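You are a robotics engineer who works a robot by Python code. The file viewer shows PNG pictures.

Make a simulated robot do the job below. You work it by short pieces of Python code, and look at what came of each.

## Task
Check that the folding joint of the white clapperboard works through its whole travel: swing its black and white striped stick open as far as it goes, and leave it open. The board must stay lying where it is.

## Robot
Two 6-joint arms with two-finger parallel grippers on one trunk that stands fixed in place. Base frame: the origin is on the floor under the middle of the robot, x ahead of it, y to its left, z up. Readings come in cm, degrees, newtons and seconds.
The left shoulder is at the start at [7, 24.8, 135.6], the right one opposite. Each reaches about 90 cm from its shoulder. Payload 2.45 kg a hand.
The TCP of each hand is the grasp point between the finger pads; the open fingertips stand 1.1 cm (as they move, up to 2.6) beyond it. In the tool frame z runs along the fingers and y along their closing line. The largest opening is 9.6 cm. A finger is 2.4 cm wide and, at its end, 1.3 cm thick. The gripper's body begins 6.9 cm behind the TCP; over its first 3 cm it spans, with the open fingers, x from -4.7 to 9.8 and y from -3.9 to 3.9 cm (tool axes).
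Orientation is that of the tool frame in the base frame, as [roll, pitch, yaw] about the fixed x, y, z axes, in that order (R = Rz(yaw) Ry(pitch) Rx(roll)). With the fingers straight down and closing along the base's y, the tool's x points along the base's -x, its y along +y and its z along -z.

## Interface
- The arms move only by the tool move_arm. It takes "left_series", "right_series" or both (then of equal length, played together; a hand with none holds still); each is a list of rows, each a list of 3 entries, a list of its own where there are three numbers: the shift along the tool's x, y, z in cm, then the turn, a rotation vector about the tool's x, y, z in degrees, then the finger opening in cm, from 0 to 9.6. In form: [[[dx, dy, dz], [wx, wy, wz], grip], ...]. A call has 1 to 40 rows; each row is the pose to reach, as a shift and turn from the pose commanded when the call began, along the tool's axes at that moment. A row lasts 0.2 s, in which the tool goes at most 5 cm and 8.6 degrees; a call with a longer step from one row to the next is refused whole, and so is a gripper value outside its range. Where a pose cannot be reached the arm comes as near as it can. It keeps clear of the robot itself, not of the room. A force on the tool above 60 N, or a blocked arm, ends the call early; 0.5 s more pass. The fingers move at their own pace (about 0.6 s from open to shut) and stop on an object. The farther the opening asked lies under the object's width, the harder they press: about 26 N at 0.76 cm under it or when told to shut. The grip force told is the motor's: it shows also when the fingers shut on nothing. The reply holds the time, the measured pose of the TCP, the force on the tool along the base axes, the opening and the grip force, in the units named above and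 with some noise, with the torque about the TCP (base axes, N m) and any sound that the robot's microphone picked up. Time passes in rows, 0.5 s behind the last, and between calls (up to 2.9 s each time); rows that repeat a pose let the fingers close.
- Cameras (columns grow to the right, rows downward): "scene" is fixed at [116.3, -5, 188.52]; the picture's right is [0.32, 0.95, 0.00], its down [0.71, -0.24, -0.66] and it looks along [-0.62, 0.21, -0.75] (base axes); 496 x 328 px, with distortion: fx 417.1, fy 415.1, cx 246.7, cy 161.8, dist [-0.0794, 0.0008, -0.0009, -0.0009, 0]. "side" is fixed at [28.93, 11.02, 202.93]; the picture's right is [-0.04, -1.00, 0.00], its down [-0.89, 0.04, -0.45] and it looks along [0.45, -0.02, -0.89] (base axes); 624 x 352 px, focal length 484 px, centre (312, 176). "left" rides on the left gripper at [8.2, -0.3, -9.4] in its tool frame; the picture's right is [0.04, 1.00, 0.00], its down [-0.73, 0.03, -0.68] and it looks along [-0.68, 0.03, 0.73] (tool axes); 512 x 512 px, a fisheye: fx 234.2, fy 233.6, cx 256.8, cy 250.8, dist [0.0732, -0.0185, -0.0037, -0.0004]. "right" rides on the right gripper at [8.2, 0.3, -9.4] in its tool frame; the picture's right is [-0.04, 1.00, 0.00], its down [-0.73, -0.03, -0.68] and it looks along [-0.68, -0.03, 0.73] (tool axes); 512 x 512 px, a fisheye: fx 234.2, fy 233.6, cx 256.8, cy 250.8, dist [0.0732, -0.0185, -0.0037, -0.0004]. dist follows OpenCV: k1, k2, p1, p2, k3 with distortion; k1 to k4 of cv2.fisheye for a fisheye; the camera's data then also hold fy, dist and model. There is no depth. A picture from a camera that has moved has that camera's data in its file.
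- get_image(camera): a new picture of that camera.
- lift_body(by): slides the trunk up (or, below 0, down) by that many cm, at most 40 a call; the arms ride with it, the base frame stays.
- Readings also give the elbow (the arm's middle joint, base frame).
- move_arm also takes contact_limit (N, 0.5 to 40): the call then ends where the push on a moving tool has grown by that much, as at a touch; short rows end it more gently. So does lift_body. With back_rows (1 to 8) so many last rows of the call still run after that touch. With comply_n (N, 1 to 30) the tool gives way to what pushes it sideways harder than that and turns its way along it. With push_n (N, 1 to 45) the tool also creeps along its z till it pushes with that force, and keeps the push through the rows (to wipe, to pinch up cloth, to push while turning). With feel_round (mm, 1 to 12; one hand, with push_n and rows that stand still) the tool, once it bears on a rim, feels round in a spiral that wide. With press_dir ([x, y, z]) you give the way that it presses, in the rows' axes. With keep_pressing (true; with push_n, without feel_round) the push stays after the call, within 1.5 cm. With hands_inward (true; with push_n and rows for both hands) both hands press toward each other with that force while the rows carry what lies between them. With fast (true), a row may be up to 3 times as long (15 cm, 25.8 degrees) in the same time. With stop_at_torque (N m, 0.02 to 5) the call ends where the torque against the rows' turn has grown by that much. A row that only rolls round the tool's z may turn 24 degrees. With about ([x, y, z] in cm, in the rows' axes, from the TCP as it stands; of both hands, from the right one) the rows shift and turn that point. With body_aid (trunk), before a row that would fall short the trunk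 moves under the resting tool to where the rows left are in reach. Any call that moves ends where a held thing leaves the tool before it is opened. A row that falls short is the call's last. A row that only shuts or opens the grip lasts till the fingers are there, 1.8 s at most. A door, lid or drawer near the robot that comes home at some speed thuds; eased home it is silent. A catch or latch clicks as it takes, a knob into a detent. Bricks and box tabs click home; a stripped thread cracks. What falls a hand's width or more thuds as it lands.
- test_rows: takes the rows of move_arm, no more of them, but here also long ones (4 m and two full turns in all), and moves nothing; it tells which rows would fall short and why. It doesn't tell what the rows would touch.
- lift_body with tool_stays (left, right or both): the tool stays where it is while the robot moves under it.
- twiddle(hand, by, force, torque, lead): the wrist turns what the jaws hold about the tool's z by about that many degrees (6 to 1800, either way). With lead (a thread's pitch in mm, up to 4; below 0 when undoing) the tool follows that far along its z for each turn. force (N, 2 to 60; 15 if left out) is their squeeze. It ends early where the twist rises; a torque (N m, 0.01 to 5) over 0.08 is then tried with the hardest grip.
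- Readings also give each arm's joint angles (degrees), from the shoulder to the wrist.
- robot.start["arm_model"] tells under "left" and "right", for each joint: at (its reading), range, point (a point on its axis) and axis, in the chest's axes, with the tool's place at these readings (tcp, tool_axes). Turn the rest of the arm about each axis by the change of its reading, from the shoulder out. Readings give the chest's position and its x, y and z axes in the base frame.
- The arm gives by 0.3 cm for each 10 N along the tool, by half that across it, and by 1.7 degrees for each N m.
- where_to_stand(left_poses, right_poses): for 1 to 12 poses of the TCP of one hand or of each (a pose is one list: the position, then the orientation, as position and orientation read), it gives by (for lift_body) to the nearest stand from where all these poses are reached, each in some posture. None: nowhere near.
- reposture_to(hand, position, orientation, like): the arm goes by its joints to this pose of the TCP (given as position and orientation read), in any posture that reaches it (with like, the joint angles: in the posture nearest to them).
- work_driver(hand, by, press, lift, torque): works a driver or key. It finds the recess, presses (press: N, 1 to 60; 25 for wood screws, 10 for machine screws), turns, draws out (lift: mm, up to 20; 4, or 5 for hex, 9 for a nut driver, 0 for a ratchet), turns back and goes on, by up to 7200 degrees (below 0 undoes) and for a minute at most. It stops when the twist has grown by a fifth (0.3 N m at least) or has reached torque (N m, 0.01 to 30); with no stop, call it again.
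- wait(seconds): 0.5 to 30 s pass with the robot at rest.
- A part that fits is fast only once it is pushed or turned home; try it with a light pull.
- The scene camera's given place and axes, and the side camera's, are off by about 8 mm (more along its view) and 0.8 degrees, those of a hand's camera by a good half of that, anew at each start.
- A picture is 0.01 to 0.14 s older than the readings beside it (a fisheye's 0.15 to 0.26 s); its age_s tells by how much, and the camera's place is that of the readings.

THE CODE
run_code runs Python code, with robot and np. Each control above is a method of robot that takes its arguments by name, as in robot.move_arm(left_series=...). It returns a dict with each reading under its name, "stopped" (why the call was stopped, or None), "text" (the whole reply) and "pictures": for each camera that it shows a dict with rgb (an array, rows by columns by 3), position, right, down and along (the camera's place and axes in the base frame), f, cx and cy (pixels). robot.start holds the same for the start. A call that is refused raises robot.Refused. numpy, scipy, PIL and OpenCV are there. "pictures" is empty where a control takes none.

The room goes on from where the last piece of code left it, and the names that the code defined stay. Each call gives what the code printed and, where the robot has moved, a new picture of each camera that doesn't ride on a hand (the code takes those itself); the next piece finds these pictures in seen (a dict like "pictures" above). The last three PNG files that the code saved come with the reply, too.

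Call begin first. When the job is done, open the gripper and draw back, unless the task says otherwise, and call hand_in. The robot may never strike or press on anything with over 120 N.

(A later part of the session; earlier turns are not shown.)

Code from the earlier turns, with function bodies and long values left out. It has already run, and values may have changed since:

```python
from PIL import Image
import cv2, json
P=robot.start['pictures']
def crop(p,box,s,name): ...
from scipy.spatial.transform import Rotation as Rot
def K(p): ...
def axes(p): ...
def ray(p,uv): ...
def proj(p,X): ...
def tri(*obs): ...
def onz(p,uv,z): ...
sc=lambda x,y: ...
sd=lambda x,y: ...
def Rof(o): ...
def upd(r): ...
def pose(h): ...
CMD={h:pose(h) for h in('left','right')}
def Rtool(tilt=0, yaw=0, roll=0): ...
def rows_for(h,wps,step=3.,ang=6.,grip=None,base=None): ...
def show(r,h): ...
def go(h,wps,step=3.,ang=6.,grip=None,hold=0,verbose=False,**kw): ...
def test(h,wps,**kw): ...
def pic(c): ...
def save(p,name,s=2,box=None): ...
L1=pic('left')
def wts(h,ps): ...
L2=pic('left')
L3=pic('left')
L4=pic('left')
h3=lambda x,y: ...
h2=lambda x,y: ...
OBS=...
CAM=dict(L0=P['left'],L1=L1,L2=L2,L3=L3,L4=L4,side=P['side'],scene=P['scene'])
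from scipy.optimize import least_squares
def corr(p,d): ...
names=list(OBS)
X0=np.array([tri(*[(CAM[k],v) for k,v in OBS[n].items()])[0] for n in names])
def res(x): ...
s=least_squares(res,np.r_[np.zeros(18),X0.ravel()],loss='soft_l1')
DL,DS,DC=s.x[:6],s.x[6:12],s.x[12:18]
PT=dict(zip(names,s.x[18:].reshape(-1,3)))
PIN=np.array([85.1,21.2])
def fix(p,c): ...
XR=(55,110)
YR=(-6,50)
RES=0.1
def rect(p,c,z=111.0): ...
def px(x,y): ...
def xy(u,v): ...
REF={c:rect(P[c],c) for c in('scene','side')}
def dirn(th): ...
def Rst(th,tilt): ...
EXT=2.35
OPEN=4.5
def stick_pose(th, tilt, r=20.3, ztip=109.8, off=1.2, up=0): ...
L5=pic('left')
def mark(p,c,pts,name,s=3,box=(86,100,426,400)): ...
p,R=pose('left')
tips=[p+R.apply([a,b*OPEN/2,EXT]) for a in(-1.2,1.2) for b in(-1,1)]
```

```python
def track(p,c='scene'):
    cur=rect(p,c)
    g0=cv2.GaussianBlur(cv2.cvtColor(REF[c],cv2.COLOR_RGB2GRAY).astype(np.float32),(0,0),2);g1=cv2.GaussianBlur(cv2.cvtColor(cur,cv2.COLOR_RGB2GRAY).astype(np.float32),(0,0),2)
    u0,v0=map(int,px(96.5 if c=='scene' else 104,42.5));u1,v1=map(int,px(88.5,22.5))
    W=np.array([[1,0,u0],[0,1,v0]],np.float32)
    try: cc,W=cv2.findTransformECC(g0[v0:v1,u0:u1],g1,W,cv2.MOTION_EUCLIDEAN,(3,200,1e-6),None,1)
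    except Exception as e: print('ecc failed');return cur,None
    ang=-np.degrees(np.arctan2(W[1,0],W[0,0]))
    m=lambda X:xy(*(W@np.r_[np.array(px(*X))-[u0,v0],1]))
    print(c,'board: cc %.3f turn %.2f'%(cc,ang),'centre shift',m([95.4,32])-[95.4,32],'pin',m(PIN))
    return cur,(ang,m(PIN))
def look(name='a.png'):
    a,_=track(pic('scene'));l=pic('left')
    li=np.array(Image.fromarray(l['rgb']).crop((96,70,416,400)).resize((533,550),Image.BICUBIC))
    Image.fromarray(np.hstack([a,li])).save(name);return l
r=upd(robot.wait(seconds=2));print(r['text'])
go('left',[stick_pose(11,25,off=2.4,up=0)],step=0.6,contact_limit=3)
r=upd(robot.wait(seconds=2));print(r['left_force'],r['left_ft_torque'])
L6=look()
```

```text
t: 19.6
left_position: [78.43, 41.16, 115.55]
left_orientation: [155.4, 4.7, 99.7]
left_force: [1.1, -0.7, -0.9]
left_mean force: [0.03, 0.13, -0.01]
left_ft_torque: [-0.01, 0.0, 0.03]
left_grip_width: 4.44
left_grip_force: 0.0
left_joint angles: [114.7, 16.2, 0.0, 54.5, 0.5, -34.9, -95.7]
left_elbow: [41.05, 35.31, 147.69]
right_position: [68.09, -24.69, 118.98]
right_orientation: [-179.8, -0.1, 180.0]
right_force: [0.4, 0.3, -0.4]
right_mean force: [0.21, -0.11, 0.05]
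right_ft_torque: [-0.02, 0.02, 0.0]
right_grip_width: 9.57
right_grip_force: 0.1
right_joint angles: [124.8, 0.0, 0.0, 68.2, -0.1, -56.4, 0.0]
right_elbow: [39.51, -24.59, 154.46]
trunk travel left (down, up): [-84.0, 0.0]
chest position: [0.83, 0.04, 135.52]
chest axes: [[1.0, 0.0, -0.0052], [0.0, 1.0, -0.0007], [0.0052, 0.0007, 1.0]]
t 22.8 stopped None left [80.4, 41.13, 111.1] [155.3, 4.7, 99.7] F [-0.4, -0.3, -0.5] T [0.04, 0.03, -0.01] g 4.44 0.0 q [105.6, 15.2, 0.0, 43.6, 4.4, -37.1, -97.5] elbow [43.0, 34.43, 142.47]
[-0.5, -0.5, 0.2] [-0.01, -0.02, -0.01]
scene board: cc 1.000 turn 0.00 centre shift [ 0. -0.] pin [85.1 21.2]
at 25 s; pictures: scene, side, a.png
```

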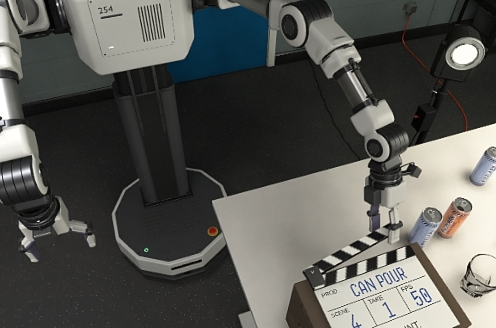

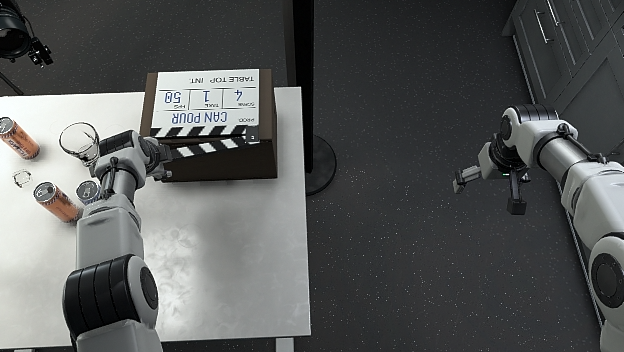

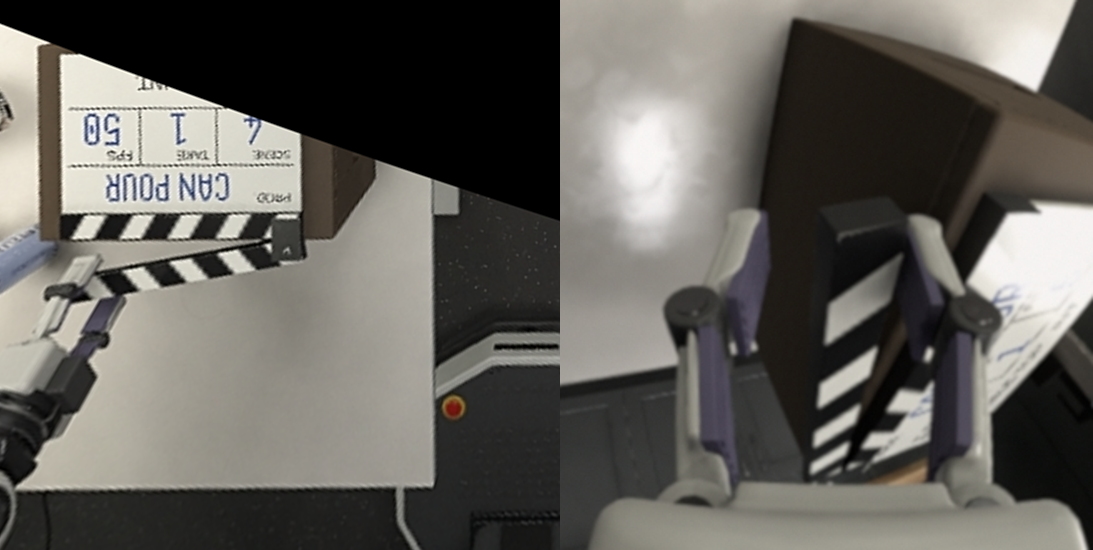

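```python
def tilt_of(th): return float(np.interp(th,[11,20,55,200],[25,22,0,0]))
def sp(th,r=20.3):
    t=tilt_of(th)
    return stick_pose(th,t,r=r,ztip=109.7,off=1.2+1.6*np.tan(np.radians(t))*np.cos(np.radians(th)))
def mf(s=3):
    r=upd(robot.wait(seconds=s));F=np.array(r['left_mean force']);print('mean F',F,'tangential %.2f'%(F@dirn(TH+90)));return F
TH=11;mf()
def swing(to,d=1.0,lim=3):
    global TH
    n=int(np.ceil(abs(to-TH)/d))
    r=go('left',[sp(t) for t in np.linspace(TH,to,n+1)[1:]],contact_limit=lim)
    if not r['stopped']: TH=to
    return r
swing(17,0.6);mf();L=look()
```

```text
mean F [ 0.03  0.03 -0.02] tangential -0.04
t 30.2 stopped None left [77.85, 40.36, 111.25] [157.7, 6.8, 105.7] F [-0.3, 0.3, -0.1] T [-0.03, -0.04, -0.02] g 4.44 0.1 q [110.6, 15.4, 0.0, 54.0, 1.6, -33.2, -89.6] elbow [41.85, 34.78, 145.22]
mean F [ 0.05 -0.07  0.13] tangential -0.03
scene board: cc 0.991 turn 0.85 centre shift [0.34 0.23] pin [85.6  21.28]
at 33 s; pictures: scene, side, a.png
```

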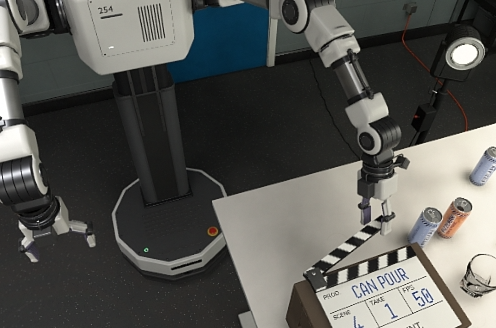

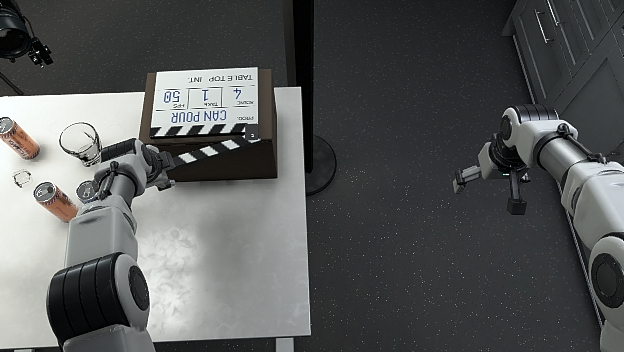

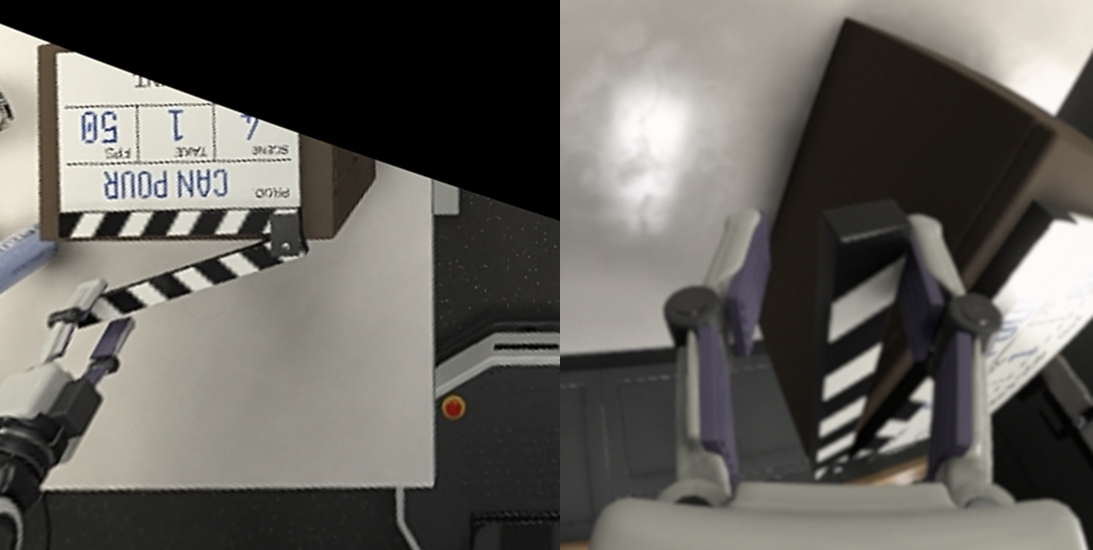

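```python
s1=pic('side');c1=pic('scene')
a,_=track(s1,'side');b,_=track(c1)
def cr(p,box,s): 
    im=Image.fromarray(p['rgb']).crop(box);return np.array(im.resize((im.width*s,im.height*s),Image.BICUBIC))
Image.fromarray(np.vstack([cr(P['side'],(130,60,290,170),6),cr(s1,(130,60,290,170),6)])).save('a.png')
Image.fromarray(np.vstack([cr(P['scene'],(280,215,480,328),5),cr(c1,(280,215,480,328),5)])).save('b.png')
Image.fromarray(np.hstack([cr(L6,(200,160,400,380),3),cr(L,(200,160,400,380),3)])).save('c.png')
```

```text
side board: cc 0.927 turn 0.86 centre shift [0.34 0.23] pin [85.6  21.27]
scene board: cc 0.991 turn 0.85 centre shift [0.34 0.23] pin [85.6  21.28]
at 33 s; pictures: a.png, b.png, c.png
```

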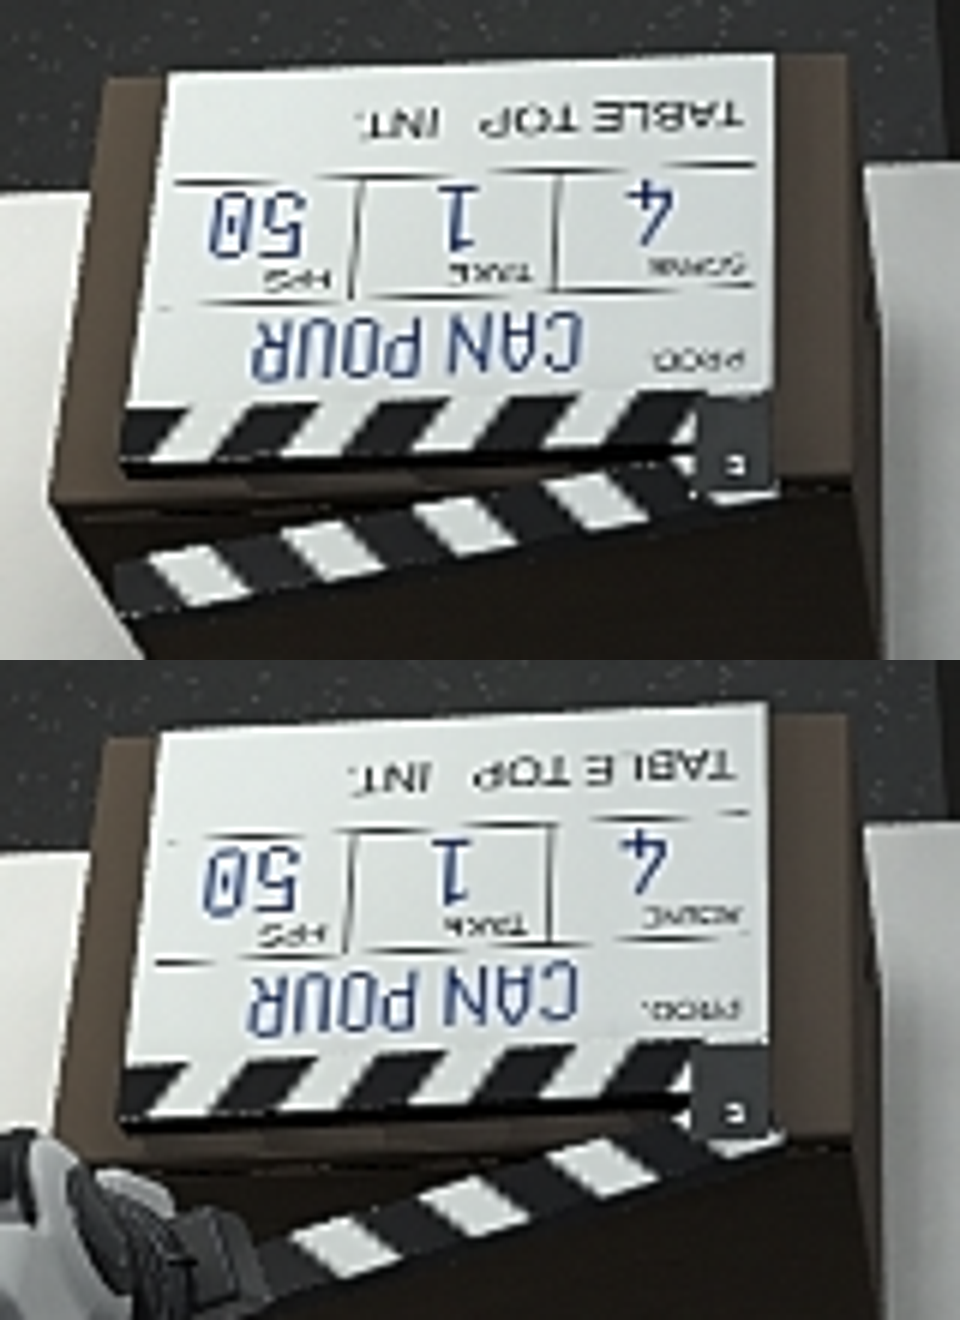

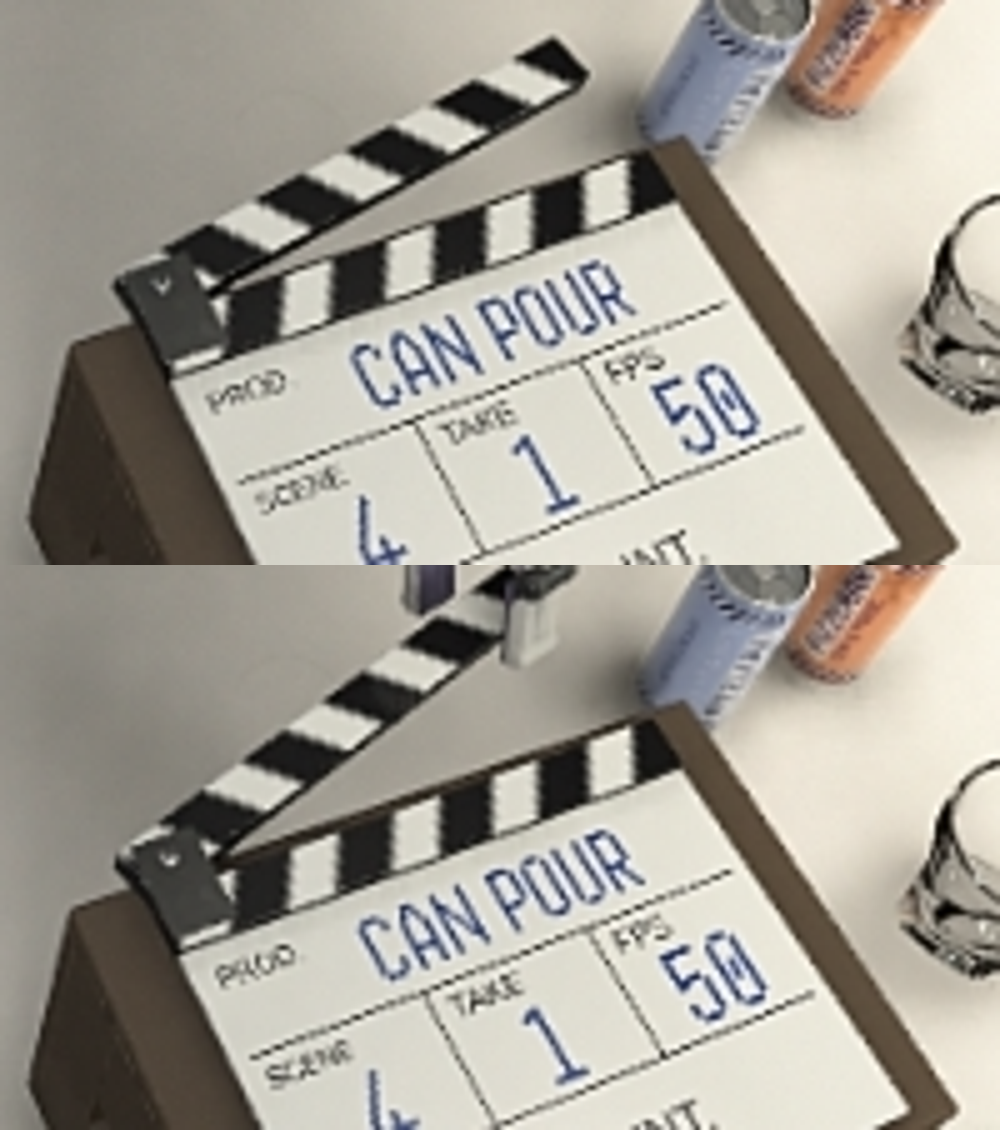

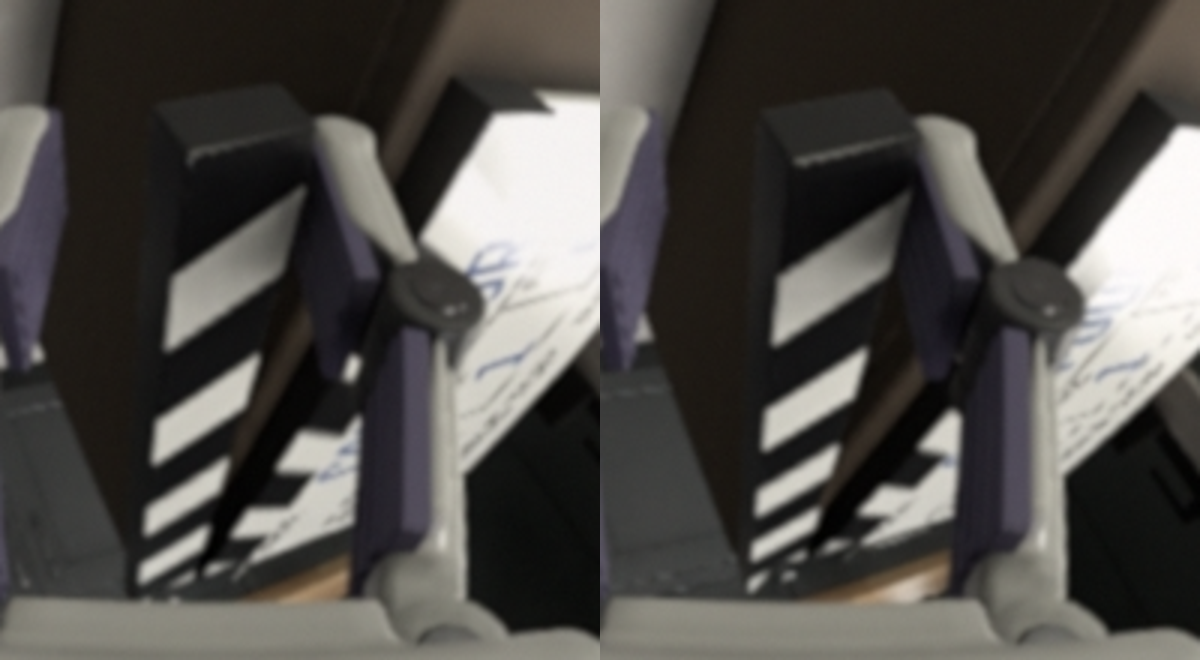

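```python
PIN=np.array([85.6,21.28])
def stick_angle(cur,pin,th0):
    # orientation of the stick from the rectified scene picture, by matching the first picture
    g0=cv2.GaussianBlur(cv2.cvtColor(REF['scene'],cv2.COLOR_RGB2GRAY).astype(np.float32),(0,0),1.5);g1=cv2.GaussianBlur(cv2.cvtColor(cur,cv2.COLOR_RGB2GRAY).astype(np.float32),(0,0),1.5)
    rr,tt=np.meshgrid(np.arange(3,16,.1),np.arange(-1.6,1.0+.6,.1))
    def samp(g,pin,th):
        X=pin[0]+rr*dirn(th)[0]+tt*dirn(th+90)[0];Y=pin[1]+rr*dirn(th)[1]+tt*dirn(th+90)[1]
        u,v=px(X,Y);return cv2.remap(g,u.astype(np.float32),v.astype(np.float32),cv2.INTER_LINEAR).ravel()
    t0=samp(g0,[85.1,21.2],11);ths=np.arange(th0-12,th0+12,.1)
    cs=[np.corrcoef(t0,samp(g1,pin,t))[0,1] for t in ths];i=int(np.argmax(cs));return ths[i],cs[i]
def state():
    cur,b=track(pic('scene'))
    a,c=stick_angle(cur,b[1],TH);print('   hand %.1f stick %.1f (cc %.2f) hinge %.1f'%(TH,a,c,a-b[0]));return b[0],b[1],a
state()
for t in(19,21,23):
    swing(t,0.5);b=state()
    if np.linalg.norm(b[1]-PIN)>0.3 or b[0]>2.5: break
mf();L=look()
```

```text
scene board: cc 0.991 turn 0.85 centre shift [0.34 0.23] pin [86.1  21.36]
   hand 17.0 stick 22.0 (cc 0.90) hinge 21.2
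t 34.6 stopped None left [77.67, 40.17, 111.24] [158.5, 7.1, 107.7] F [0.2, -0.5, -0.8] T [0.01, -0.01, 0.01] g 4.44 0.0 q [110.7, 15.2, 0.0, 54.0, 0.7, -34.0, -86.8] elbow [41.87, 34.71, 145.45]
scene board: cc 0.990 turn 0.94 centre shift [0.37 0.26] pin [86.15 21.38]
   hand 19.0 stick 22.9 (cc 0.90) hinge 22.0
mean F [-0.14 -0.11  0.01] tangential 0.17
scene board: cc 0.990 turn 0.94 centre shift [0.37 0.26] pin [86.15 21.38]
at 38 s; pictures: scene, side, a.png
```

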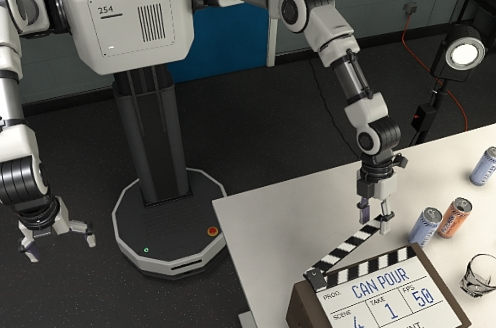

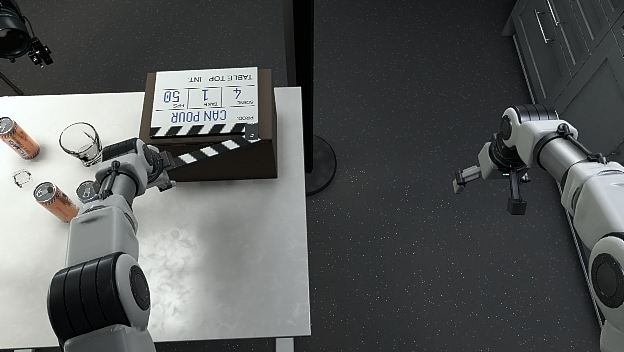

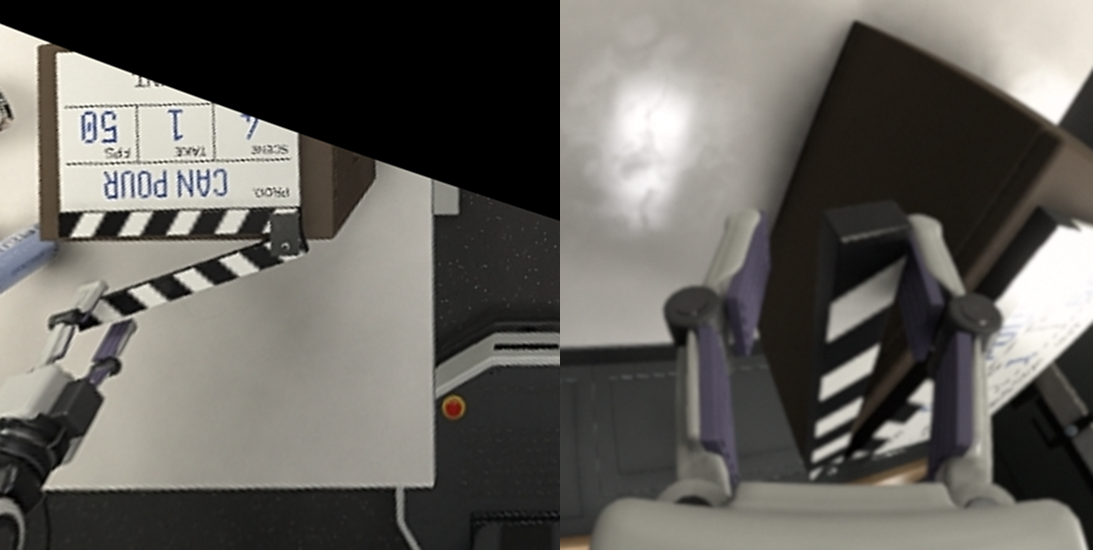

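```python
PIN0=np.array([85.1,21.2])
def track(p,c='scene'):
    cur=rect(p,c)
    g0=cv2.GaussianBlur(cv2.cvtColor(REF[c],cv2.COLOR_RGB2GRAY).astype(np.float32),(0,0),2);g1=cv2.GaussianBlur(cv2.cvtColor(cur,cv2.COLOR_RGB2GRAY).astype(np.float32),(0,0),2)
    u0,v0=map(int,px(96.5 if c=='scene' else 104,42.5));u1,v1=map(int,px(88.5,22.5))
    W=np.array([[1,0,u0],[0,1,v0]],np.float32)
    try: cc,W=cv2.findTransformECC(g0[v0:v1,u0:u1],g1,W,cv2.MOTION_EUCLIDEAN,(3,200,1e-6),None,1)
    except Exception as e: print('ecc failed');return cur,None
    ang=-np.degrees(np.arctan2(W[1,0],W[0,0]))
    m=lambda X:xy(*(W@np.r_[np.array(px(*X))-[u0,v0],1]))
    print(c,'board: cc %.3f turn %.2f'%(cc,ang),'centre shift',m([95.4,32])-[95.4,32],'pin shift',m(PIN0)-PIN0)
    return cur,(ang,m(PIN0))
b=state();PIN=b[1]
# exact stick geometry in the first picture
big=cv2.resize(REF['scene'][200:330,40:330],None,fx=4,fy=4,interpolation=cv2.INTER_CUBIC)
for th,pin in[(11,PIN0)]:
    for r_ in np.arange(-1.2,22.9,2.39):
        for t in(-1.2,1.2):
            X=np.r_[pin,0]+r_*dirn(th)+t*dirn(th+90);u,v=px(X[0],X[1]);cv2.circle(big,(int((u-40+.5)*4),int((v-200+.5)*4)),2,(255,0,0),-1)
Image.fromarray(big).save('a.png')
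def ext(g): return 2.6-6.2*(1-np.sqrt(1-((g/2-.75)/6.2)**2))
W_ST=2.4
def fork(th,phi,g,tilt,pin,r1=16,ztip=109.8,back=0,info=False):
    # finger A (inner side) touches the stick's inner face at radius r1; returns pose and the play left at finger B
    R=Rst(th-phi,tilt);d=dirn(th);n=dirn(th+90);e=ext(g)
    s=np.sign(R.apply([0,1,0])@-n)
    zs=np.linspace(e-3.7,e,150)
    edges=lambda sg:R.apply([[x,sg*g/2,z] for x in(-1.2,1.2) for z in zs])
    A=edges(s);B=edges(-s)
    tipA=max([R.apply([x,s*g/2,e]) for x in(-1.2,1.2)],key=lambda v:v@n)
    z0=ztip-tipA[2]
    ins=lambda Q:Q[(Q[:,2]+z0>=110)&(Q[:,2]+z0<=111.3)]
    A=ins(A);B=ins(B);a=A[np.argmax(A@n)];b_=B[np.argmin(B@n)]
    p=np.r_[pin,0]+(r1-a@d)*d+(-W_ST/2-back-a@n)*n;p[2]=z0
    play=(b_-a)@n-W_ST
    if info: return play,(b_-a)@d,e-R.inv().apply(b_)[2]
    return p,R
for g in(4.5,6,6.5):
    for phi in(0,20,25,30,35,40,45): print(g,phi,np.array(fork(19,phi,g,24,PIN,info=True)),fork(19,phi,g,24,PIN)[0])
```

```text
scene board: cc 0.990 turn 0.94 centre shift [0.37 0.26] pin shift [0.55 0.09]
   hand 19.0 stick 20.3 (cc 0.98) hinge 19.4
4.5 0 [ 1.87 -2.48  2.14] [ 79.82  34.94 110.98]
4.5 20 [0.86 3.74 2.21] [ 79.23  38.05 111.1 ]
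4.5 25 [0.5  4.02 2.11] [ 79.33  38.24 111.15]
4.5 30 [0.11 4.26 1.99] [ 79.45  38.41 111.2 ]
4.5 35 [-0.3   4.47  1.86] [ 79.59  38.58 111.26]
4.5 40 [-0.74  4.65  1.71] [ 79.74  38.73 111.33]
4.5 45 [-1.19  4.78  1.56] [ 79.89  38.87 111.4 ]
6 0 [ 3.5  -2.44  2.76] [ 79.27  34.7  110.48]
6 20 [2.41 4.3  2.88] [ 78.64  38.06 110.58]
6 25 [2.   4.7  2.78] [ 78.75  38.31 110.63]
6 30 [1.54 5.06 2.66] [ 78.88  38.56 110.68]
6 35 [1.06 5.38 2.51] [ 79.03  38.79 110.75]
6 40 [0.53 5.65 2.33] [ 79.19  39.   110.82]
6 45 [-0.01  5.89  2.16] [ 79.38  39.2  110.91]
6.5 0 [ 4.04 -2.42  2.98] [ 79.09  34.61 110.29]
6.5 20 [2.92 4.49 3.1 ] [ 78.45  38.06 110.38]
6.5 25 [2.49 4.93 3.  ] [ 78.56  38.34 110.43]
6.5 30 [2.02 5.33 2.88] [ 78.7   38.6  110.49]
6.5 35 [1.5  5.68 2.71] [ 78.85  38.86 110.56]
6.5 40 [0.96 5.99 2.56] [ 79.02  39.09 110.64]
6.5 45 [0.38 6.25 2.36] [ 79.21  39.31 110.72]
at 38 s; pictures: a.png
```

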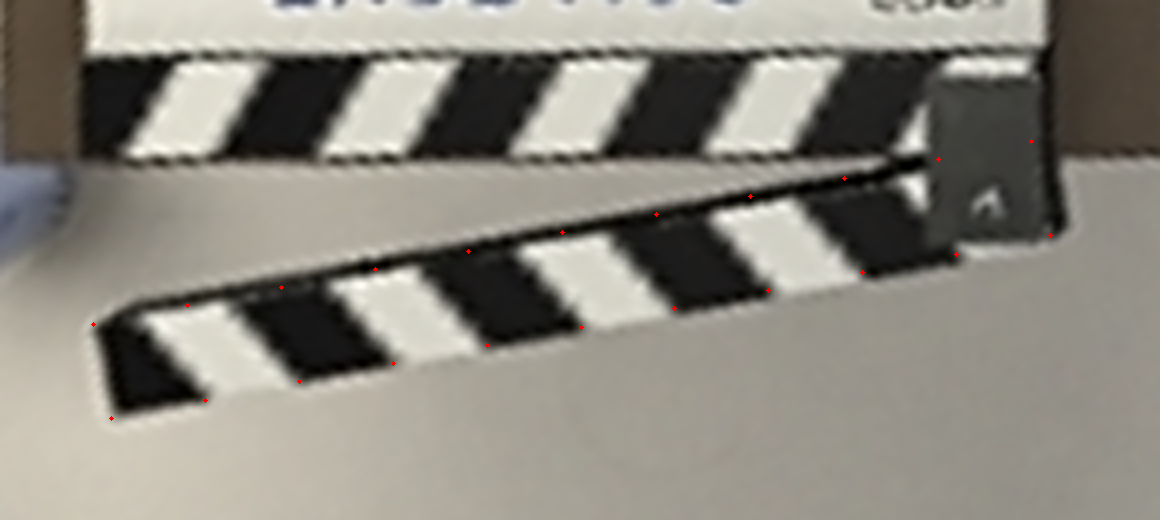

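```python
a5=lambda x,y:(86+(x+.5)/3-.5,100+(y+.5)/3-.5)
a6=lambda x,y:(200+(x+.5)/3-.5,160+(y+.5)/3-.5)
for n,u,v in[('top out',(523,203),(188,160)),('top in',(619,190),(313,130)),('bot out',(500,178),(155,103)),('bot in',(592,165),(280,86)),('fix top',(757,194),(493,114)),('fix bot',(735,171),(455,78))]:
    print(n,*tri((fix(L5,'left'),a5(*u)),(fix(L6,'left'),a6(*v))),*tri((L5,a5(*u)),(L6,a6(*v))))
l=pic('left');p,R=pose('left')
pts=[]
for r_ in(22.6,18,12,6):
    for t in(-1.1,1.1):
        for z in(110,111.3): pts.append(np.r_[PIN,z]+r_*dirn(20.3)+t*dirn(110.3))
tips=[p+R.apply([a,b*4.44/2,2.4]) for a in(-1.2,1.2) for b in(-1,1)]
mark(l,'left',pts+tips,'a.png',5,(170,160,370,380))
```

```text
top out [ 80.05  43.07 111.03] [0.02, 0.02] [ 79.82  43.4  111.32] [0.02, 0.02]
top in [ 82.54  43.4  110.82] [0.04, 0.04] [ 82.28  43.73 111.12] [0.04, 0.04]
bot out [ 80.66  42.62 108.67] [0.04, 0.04] [ 80.42  42.95 108.97] [0.03, 0.03]
bot in [ 82.64  43.43 109.45] [0.0, 0.0] [ 82.38  43.77 109.77] [0.01, 0.01]
fix top [ 86.66  43.87 111.18] [0.08, 0.08] [ 86.39  44.22 111.46] [0.08, 0.08]
fix bot [ 87.34  43.74 109.49] [0.02, 0.02] [ 87.06  44.09 109.79] [0.02, 0.02]
at 38 s; pictures: a.png
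```

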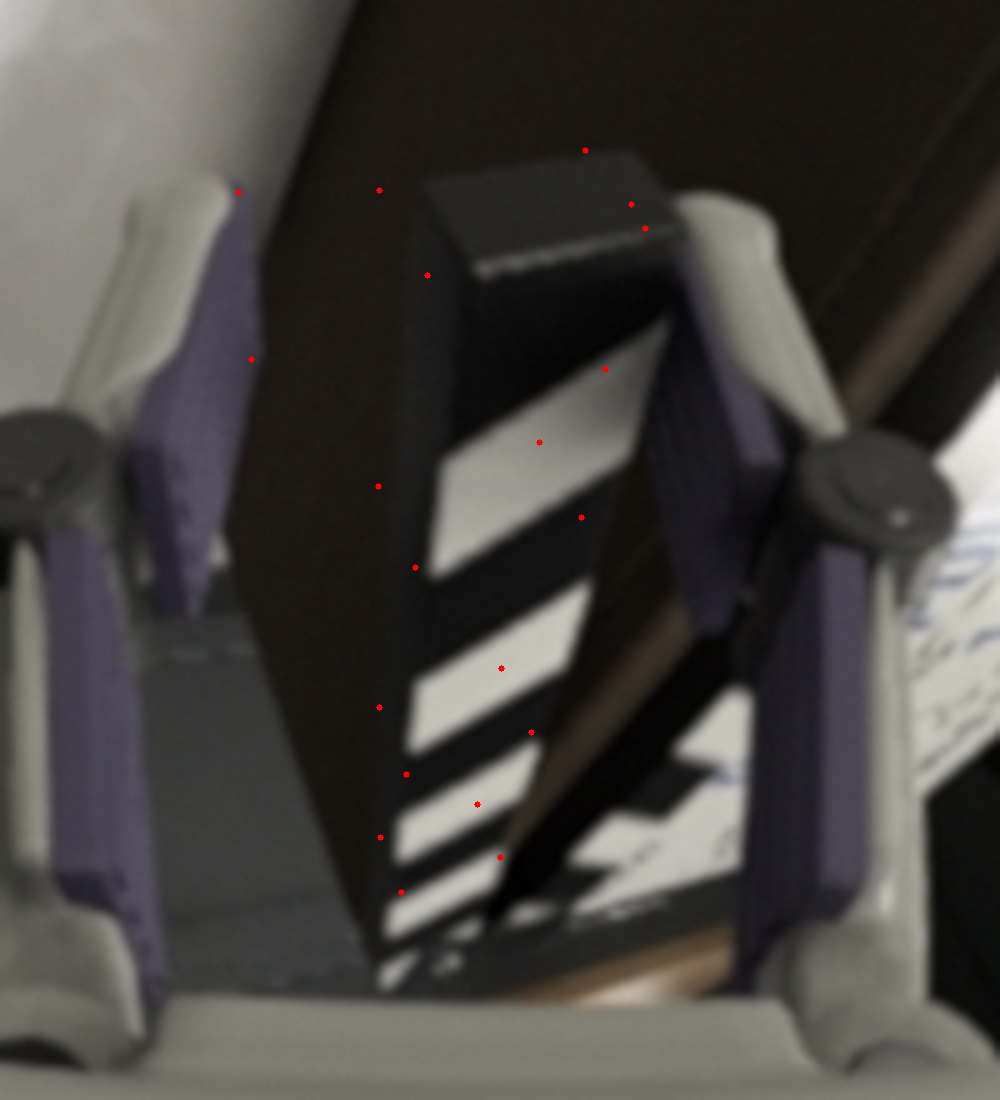

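```python
W_ST=2.2;OFFS=np.array([0.4,0.0])
def fork(th,phi,g,tilt,pin,rc=18.6,ztip=109.8,back=0,info=False):
    R=Rst(th-phi,tilt);d=dirn(th);n=dirn(th+90);e=ext(g)
    s=np.sign(R.apply([0,1,0])@-n)
    zs=np.linspace(e-3.7,e,400)
    edges=lambda sg:np.vstack([R.apply(np.c_[np.full(400,x),np.full(400,sg*g/2),zs]) for x in(-1.2,1.2)])
    A=edges(s);B=edges(-s)
    tipA=R.apply([1.2,s*g/2,e])
    z0=ztip-tipA[2]
    ins=lambda Q:Q[(Q[:,2]+z0>=109.85)&(Q[:,2]+z0<=111.25)]
    A=ins(A);B=ins(B);a=A[np.argmax(A@n)];b_=B[np.argmin(B@n)]
    play=(b_-a)@n-W_ST
    if back=='mid': back=play/2
    p=np.r_[pin+OFFS,0]+rc*d+(-W_ST/2-back-a@n)*n;p[2]=z0
    if info: return play,rc+a@d,rc+b_@d,e-R.inv().apply(b_)[2]
    return p,R
TH=20.2
print(CMD['left'][0],fork(TH,0,4.5,22.3,PIN,rc=19.6,ztip=109.6)[0])
for phi in(0,15,25,35,44,46): print(phi,np.array(fork(TH,phi,6,24,PIN,info=True)),fork(TH,phi,6,24,PIN,back='mid')[0])
p,R=CMD['left']
go('left',[(p-0.4*dirn(TH+90),R)],step=0.3)
go('left',[CMD['left']],grip=6.0,hold=2)
go('left',[fork(TH,ph,6,24,PIN,back='mid') for ph in np.arange(5,36,2.5)],step=0.5,ang=3,contact_limit=3)
state();mf();L=look()
```

```text
[ 77.85  40.33 111.07] [ 78.1   39.25 111.19]
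0 [ 3.64 19.79 17.33  2.2 ] [ 79.53  38.71 110.81]
15 [ 2.94 16.66 20.52  2.72] [ 79.6   38.73 110.62]
25 [ 2.15 16.26 20.94  2.72] [ 79.63  38.75 110.53]
35 [ 1.22 15.93 21.29  2.64] [ 79.65  38.75 110.48]
44 [ 0.27 15.7  21.53  2.5 ] [ 79.66  38.75 110.48]
46 [ 0.05 15.66 21.57  2.47] [ 79.66  38.75 110.48]
t 38.4 stopped None left [77.97, 40.53, 111.07] [158.5, 7.1, 107.7] F [0.2, 0.8, -0.7] T [-0.02, 0.01, -0.02] g 4.44 0.1 q [109.9, 15.2, 0.0, 52.4, 1.0, -34.8, -87.1] elbow [42.36, 34.74, 145.26]
t 39.4 stopped None left [77.96, 40.37, 111.15] [158.6, 7.1, 107.7] F [0.3, -0.2, 1.0] T [0.02, -0.02, -0.02] g 6.01 0.1 q [110.1, 15.2, 0.0, 52.5, 1.0, -34.9, -87.1] elbow [42.21, 34.62, 145.16]
t 43.4 stopped None left [79.43, 38.83, 110.65] [156.5, -6.2, 76.5] F [-0.5, -0.1, -0.2] T [0.0, 0.02, -0.02] g 6.01 0.0 q [107.8, 13.2, 0.0, 49.5, 2.4, -34.0, -120.0] elbow [42.68, 33.2, 143.83]
scene board: cc 0.990 turn 0.94 centre shift [0.37 0.26] pin shift [0.55 0.09]
   hand 20.2 stick 20.3 (cc 0.97) hinge 19.4
mean F [ 0.06  0.05 -0.04] tangential -0.07
scene board: cc 0.990 turn 0.94 centre shift [0.37 0.26] pin shift [0.55 0.09]
at 46 s; pictures: scene, side, a.png
```

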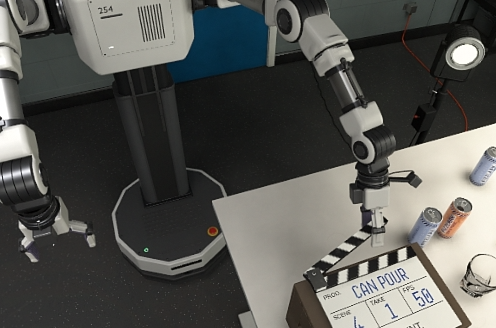

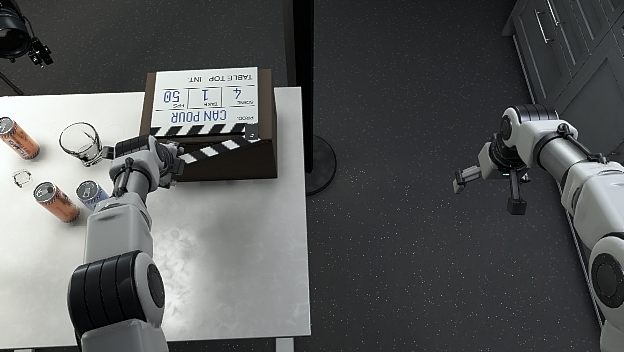

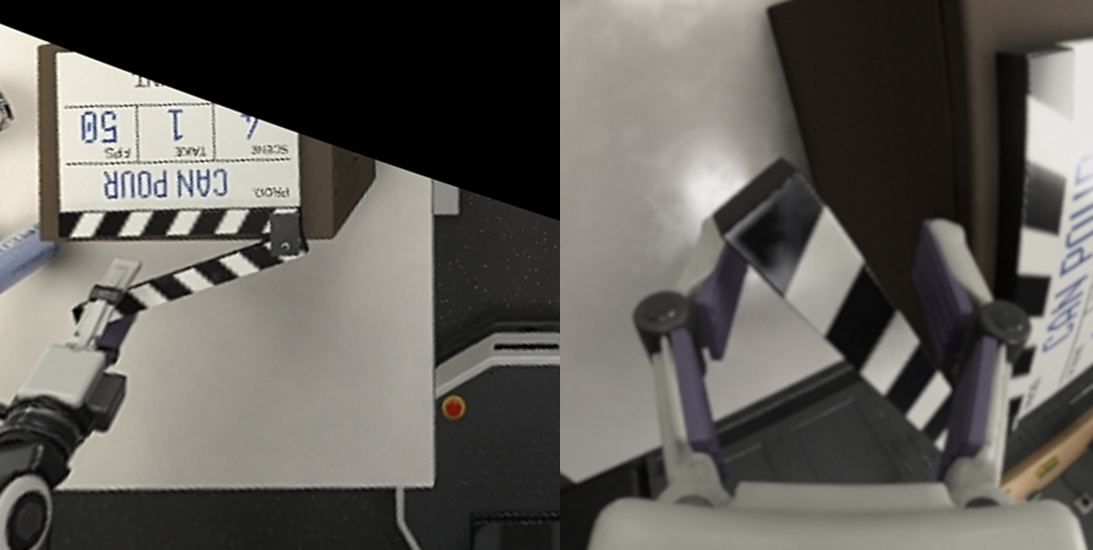

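```python
RC=18.3
for ph in(40,43,45,46.5):
    go('left',[fork(TH,ph,6,24,PIN,rc=RC,back='mid')],step=0.3,ang=1.5,contact_limit=3)
    b=state();PHI=ph
    if np.linalg.norm(b[1]-PIN)>0.08: break
mf();L=look();save(L,'b.png',4,(130,130,390,380))
```

```text
t 47.5 stopped None left [79.4, 38.4, 110.63] [157.1, -7.7, 71.7] F [0.0, 0.0, -1.0] T [-0.01, 0.01, 0.01] g 6.01 0.0 q [107.7, 13.0, 0.0, 49.4, 3.0, -34.1, -125.2] elbow [42.7, 33.33, 143.86]
scene board: cc 0.990 turn 0.94 centre shift [0.37 0.26] pin shift [0.55 0.09]
   hand 20.2 stick 20.4 (cc 0.96) hinge 19.5
t 48.3 stopped None left [79.41, 38.38, 110.67] [157.7, -9.0, 68.9] F [0.2, -0.5, -0.1] T [0.01, -0.03, -0.04] g 6.01 0.1 q [107.7, 12.9, 0.0, 49.3, 2.7, -34.4, -128.1] elbow [42.75, 33.12, 143.88]
scene board: cc 0.990 turn 0.94 centre shift [0.37 0.26] pin shift [0.55 0.09]
   hand 20.2 stick 20.4 (cc 0.96) hinge 19.5
t 49.1 stopped None left [79.66, 38.33, 110.55] [157.8, -9.9, 67.0] F [-0.2, 0.2, 0.3] T [0.02, 0.0, -0.01] g 6.01 0.0 q [107.7, 13.0, 0.0, 49.3, 2.7, -34.2, -130.0] elbow [42.6, 33.05, 143.59]
scene board: cc 0.990 turn 0.94 centre shift [0.37 0.26] pin shift [0.55 0.09]
   hand 20.2 stick 20.4 (cc 0.96) hinge 19.5
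t 49.6 stopped None left [79.67, 38.35, 110.53] [158.0, -10.2, 66.1] F [0.0, 0.5, 0.5] T [0.01, 0.02, 0.02] g 6.01 0.1 q [107.7, 13.0, 0.0, 49.4, 2.7, -34.0, -131.2] elbow [42.73, 33.09, 143.8]
scene board: cc 0.990 turn 0.94 centre shift [0.37 0.26] pin shift [0.55 0.09]
   hand 20.2 stick 20.4 (cc 0.96) hinge 19.5
mean F [ 0.02 -0.11  0.05] tangential 0.02
scene board: cc 0.990 turn 0.94 centre shift [0.37 0.26] pin shift [0.55 0.09]
at 53 s; pictures: scene, side, a.png, b.png
```

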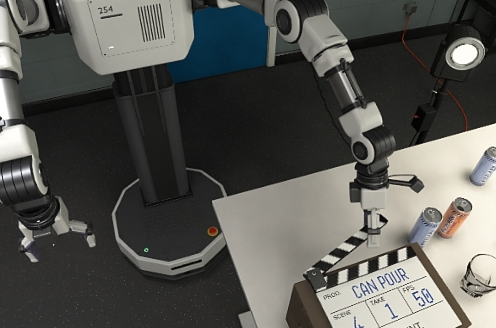

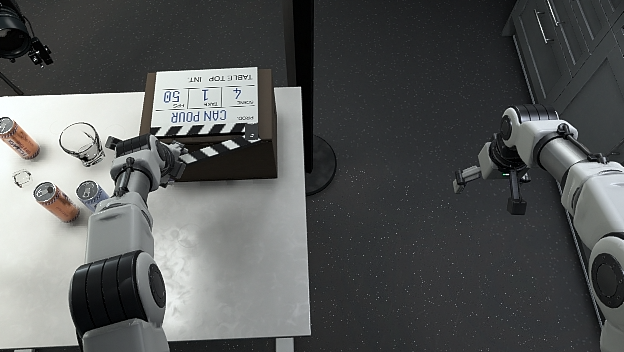

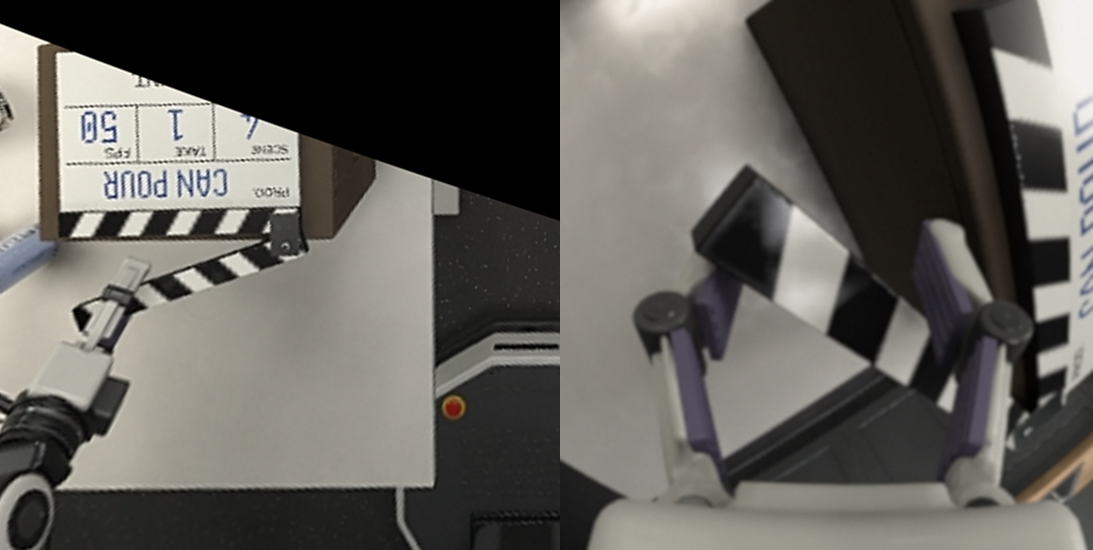

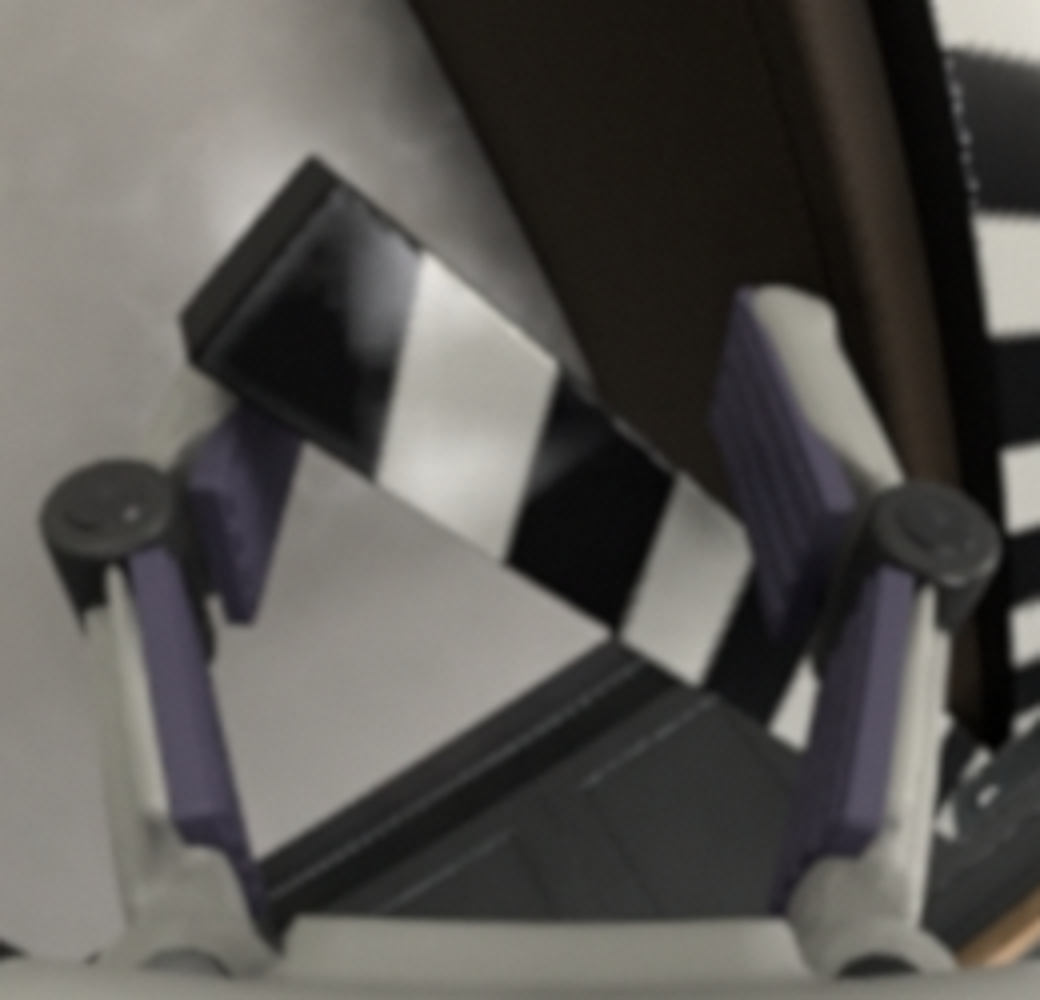

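```python
PINC=PIN.copy();prev=PIN.copy();ZTIP=109.8
def tl(th): return float(np.interp(th,[20,60,200],[24,0,0]))
for i in range(7):
    TH+=1.0;PHI+=1.0
    r=go('left',[fork(TH,PHI,6,24,PINC,rc=RC,ztip=ZTIP,back='mid')],step=0.12,ang=1,contact_limit=3)
    b=state();dr=(b[1]-prev)@dirn(TH+90)[:2];prev=b[1];print('   PHI',PHI,'pin step along n %.3f'%dr)
    if r['stopped'] or dr>0.05 or abs(b[0])>2.5: break
mf();L=look()
```

```text
t 53.7 stopped None left [79.19, 38.16, 110.7] [158.0, -10.2, 66.2] F [0.6, 1.1, 0.5] T [-0.03, -0.02, 0.07] g 6.01 0.2 q [108.4, 13.0, 0.0, 51.0, 2.5, -33.1, -131.0] elbow [42.68, 33.22, 144.34]
scene board: cc 0.990 turn 1.00 centre shift [0.4  0.28] pin shift [0.59 0.1 ]
   hand 21.2 stick 21.4 (cc 0.95) hinge 20.4
   PHI 47.5 pin step along n -0.036
t 54.7 stopped None left [79.12, 38.12, 110.45] [157.9, -10.3, 66.2] F [0.5, 0.0, 0.9] T [-0.05, -0.02, 0.17] g 6.09 1.6 q [109.0, 13.0, 0.0, 52.2, 2.4, -32.4, -130.7] elbow [42.61, 33.37, 144.28]
scene board: cc 0.991 turn 0.98 centre shift [0.36 0.23] pin shift [0.55 0.06]
   hand 22.2 stick 22.1 (cc 0.95) hinge 21.1
   PHI 48.5 pin step along n 0.053
mean F [0.38 0.73 0.61] tangential -0.63
scene board: cc 0.991 turn 0.97 centre shift [0.35 0.21] pin shift [0.53 0.04]
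at 58 s; pictures: scene, side, a.png
```

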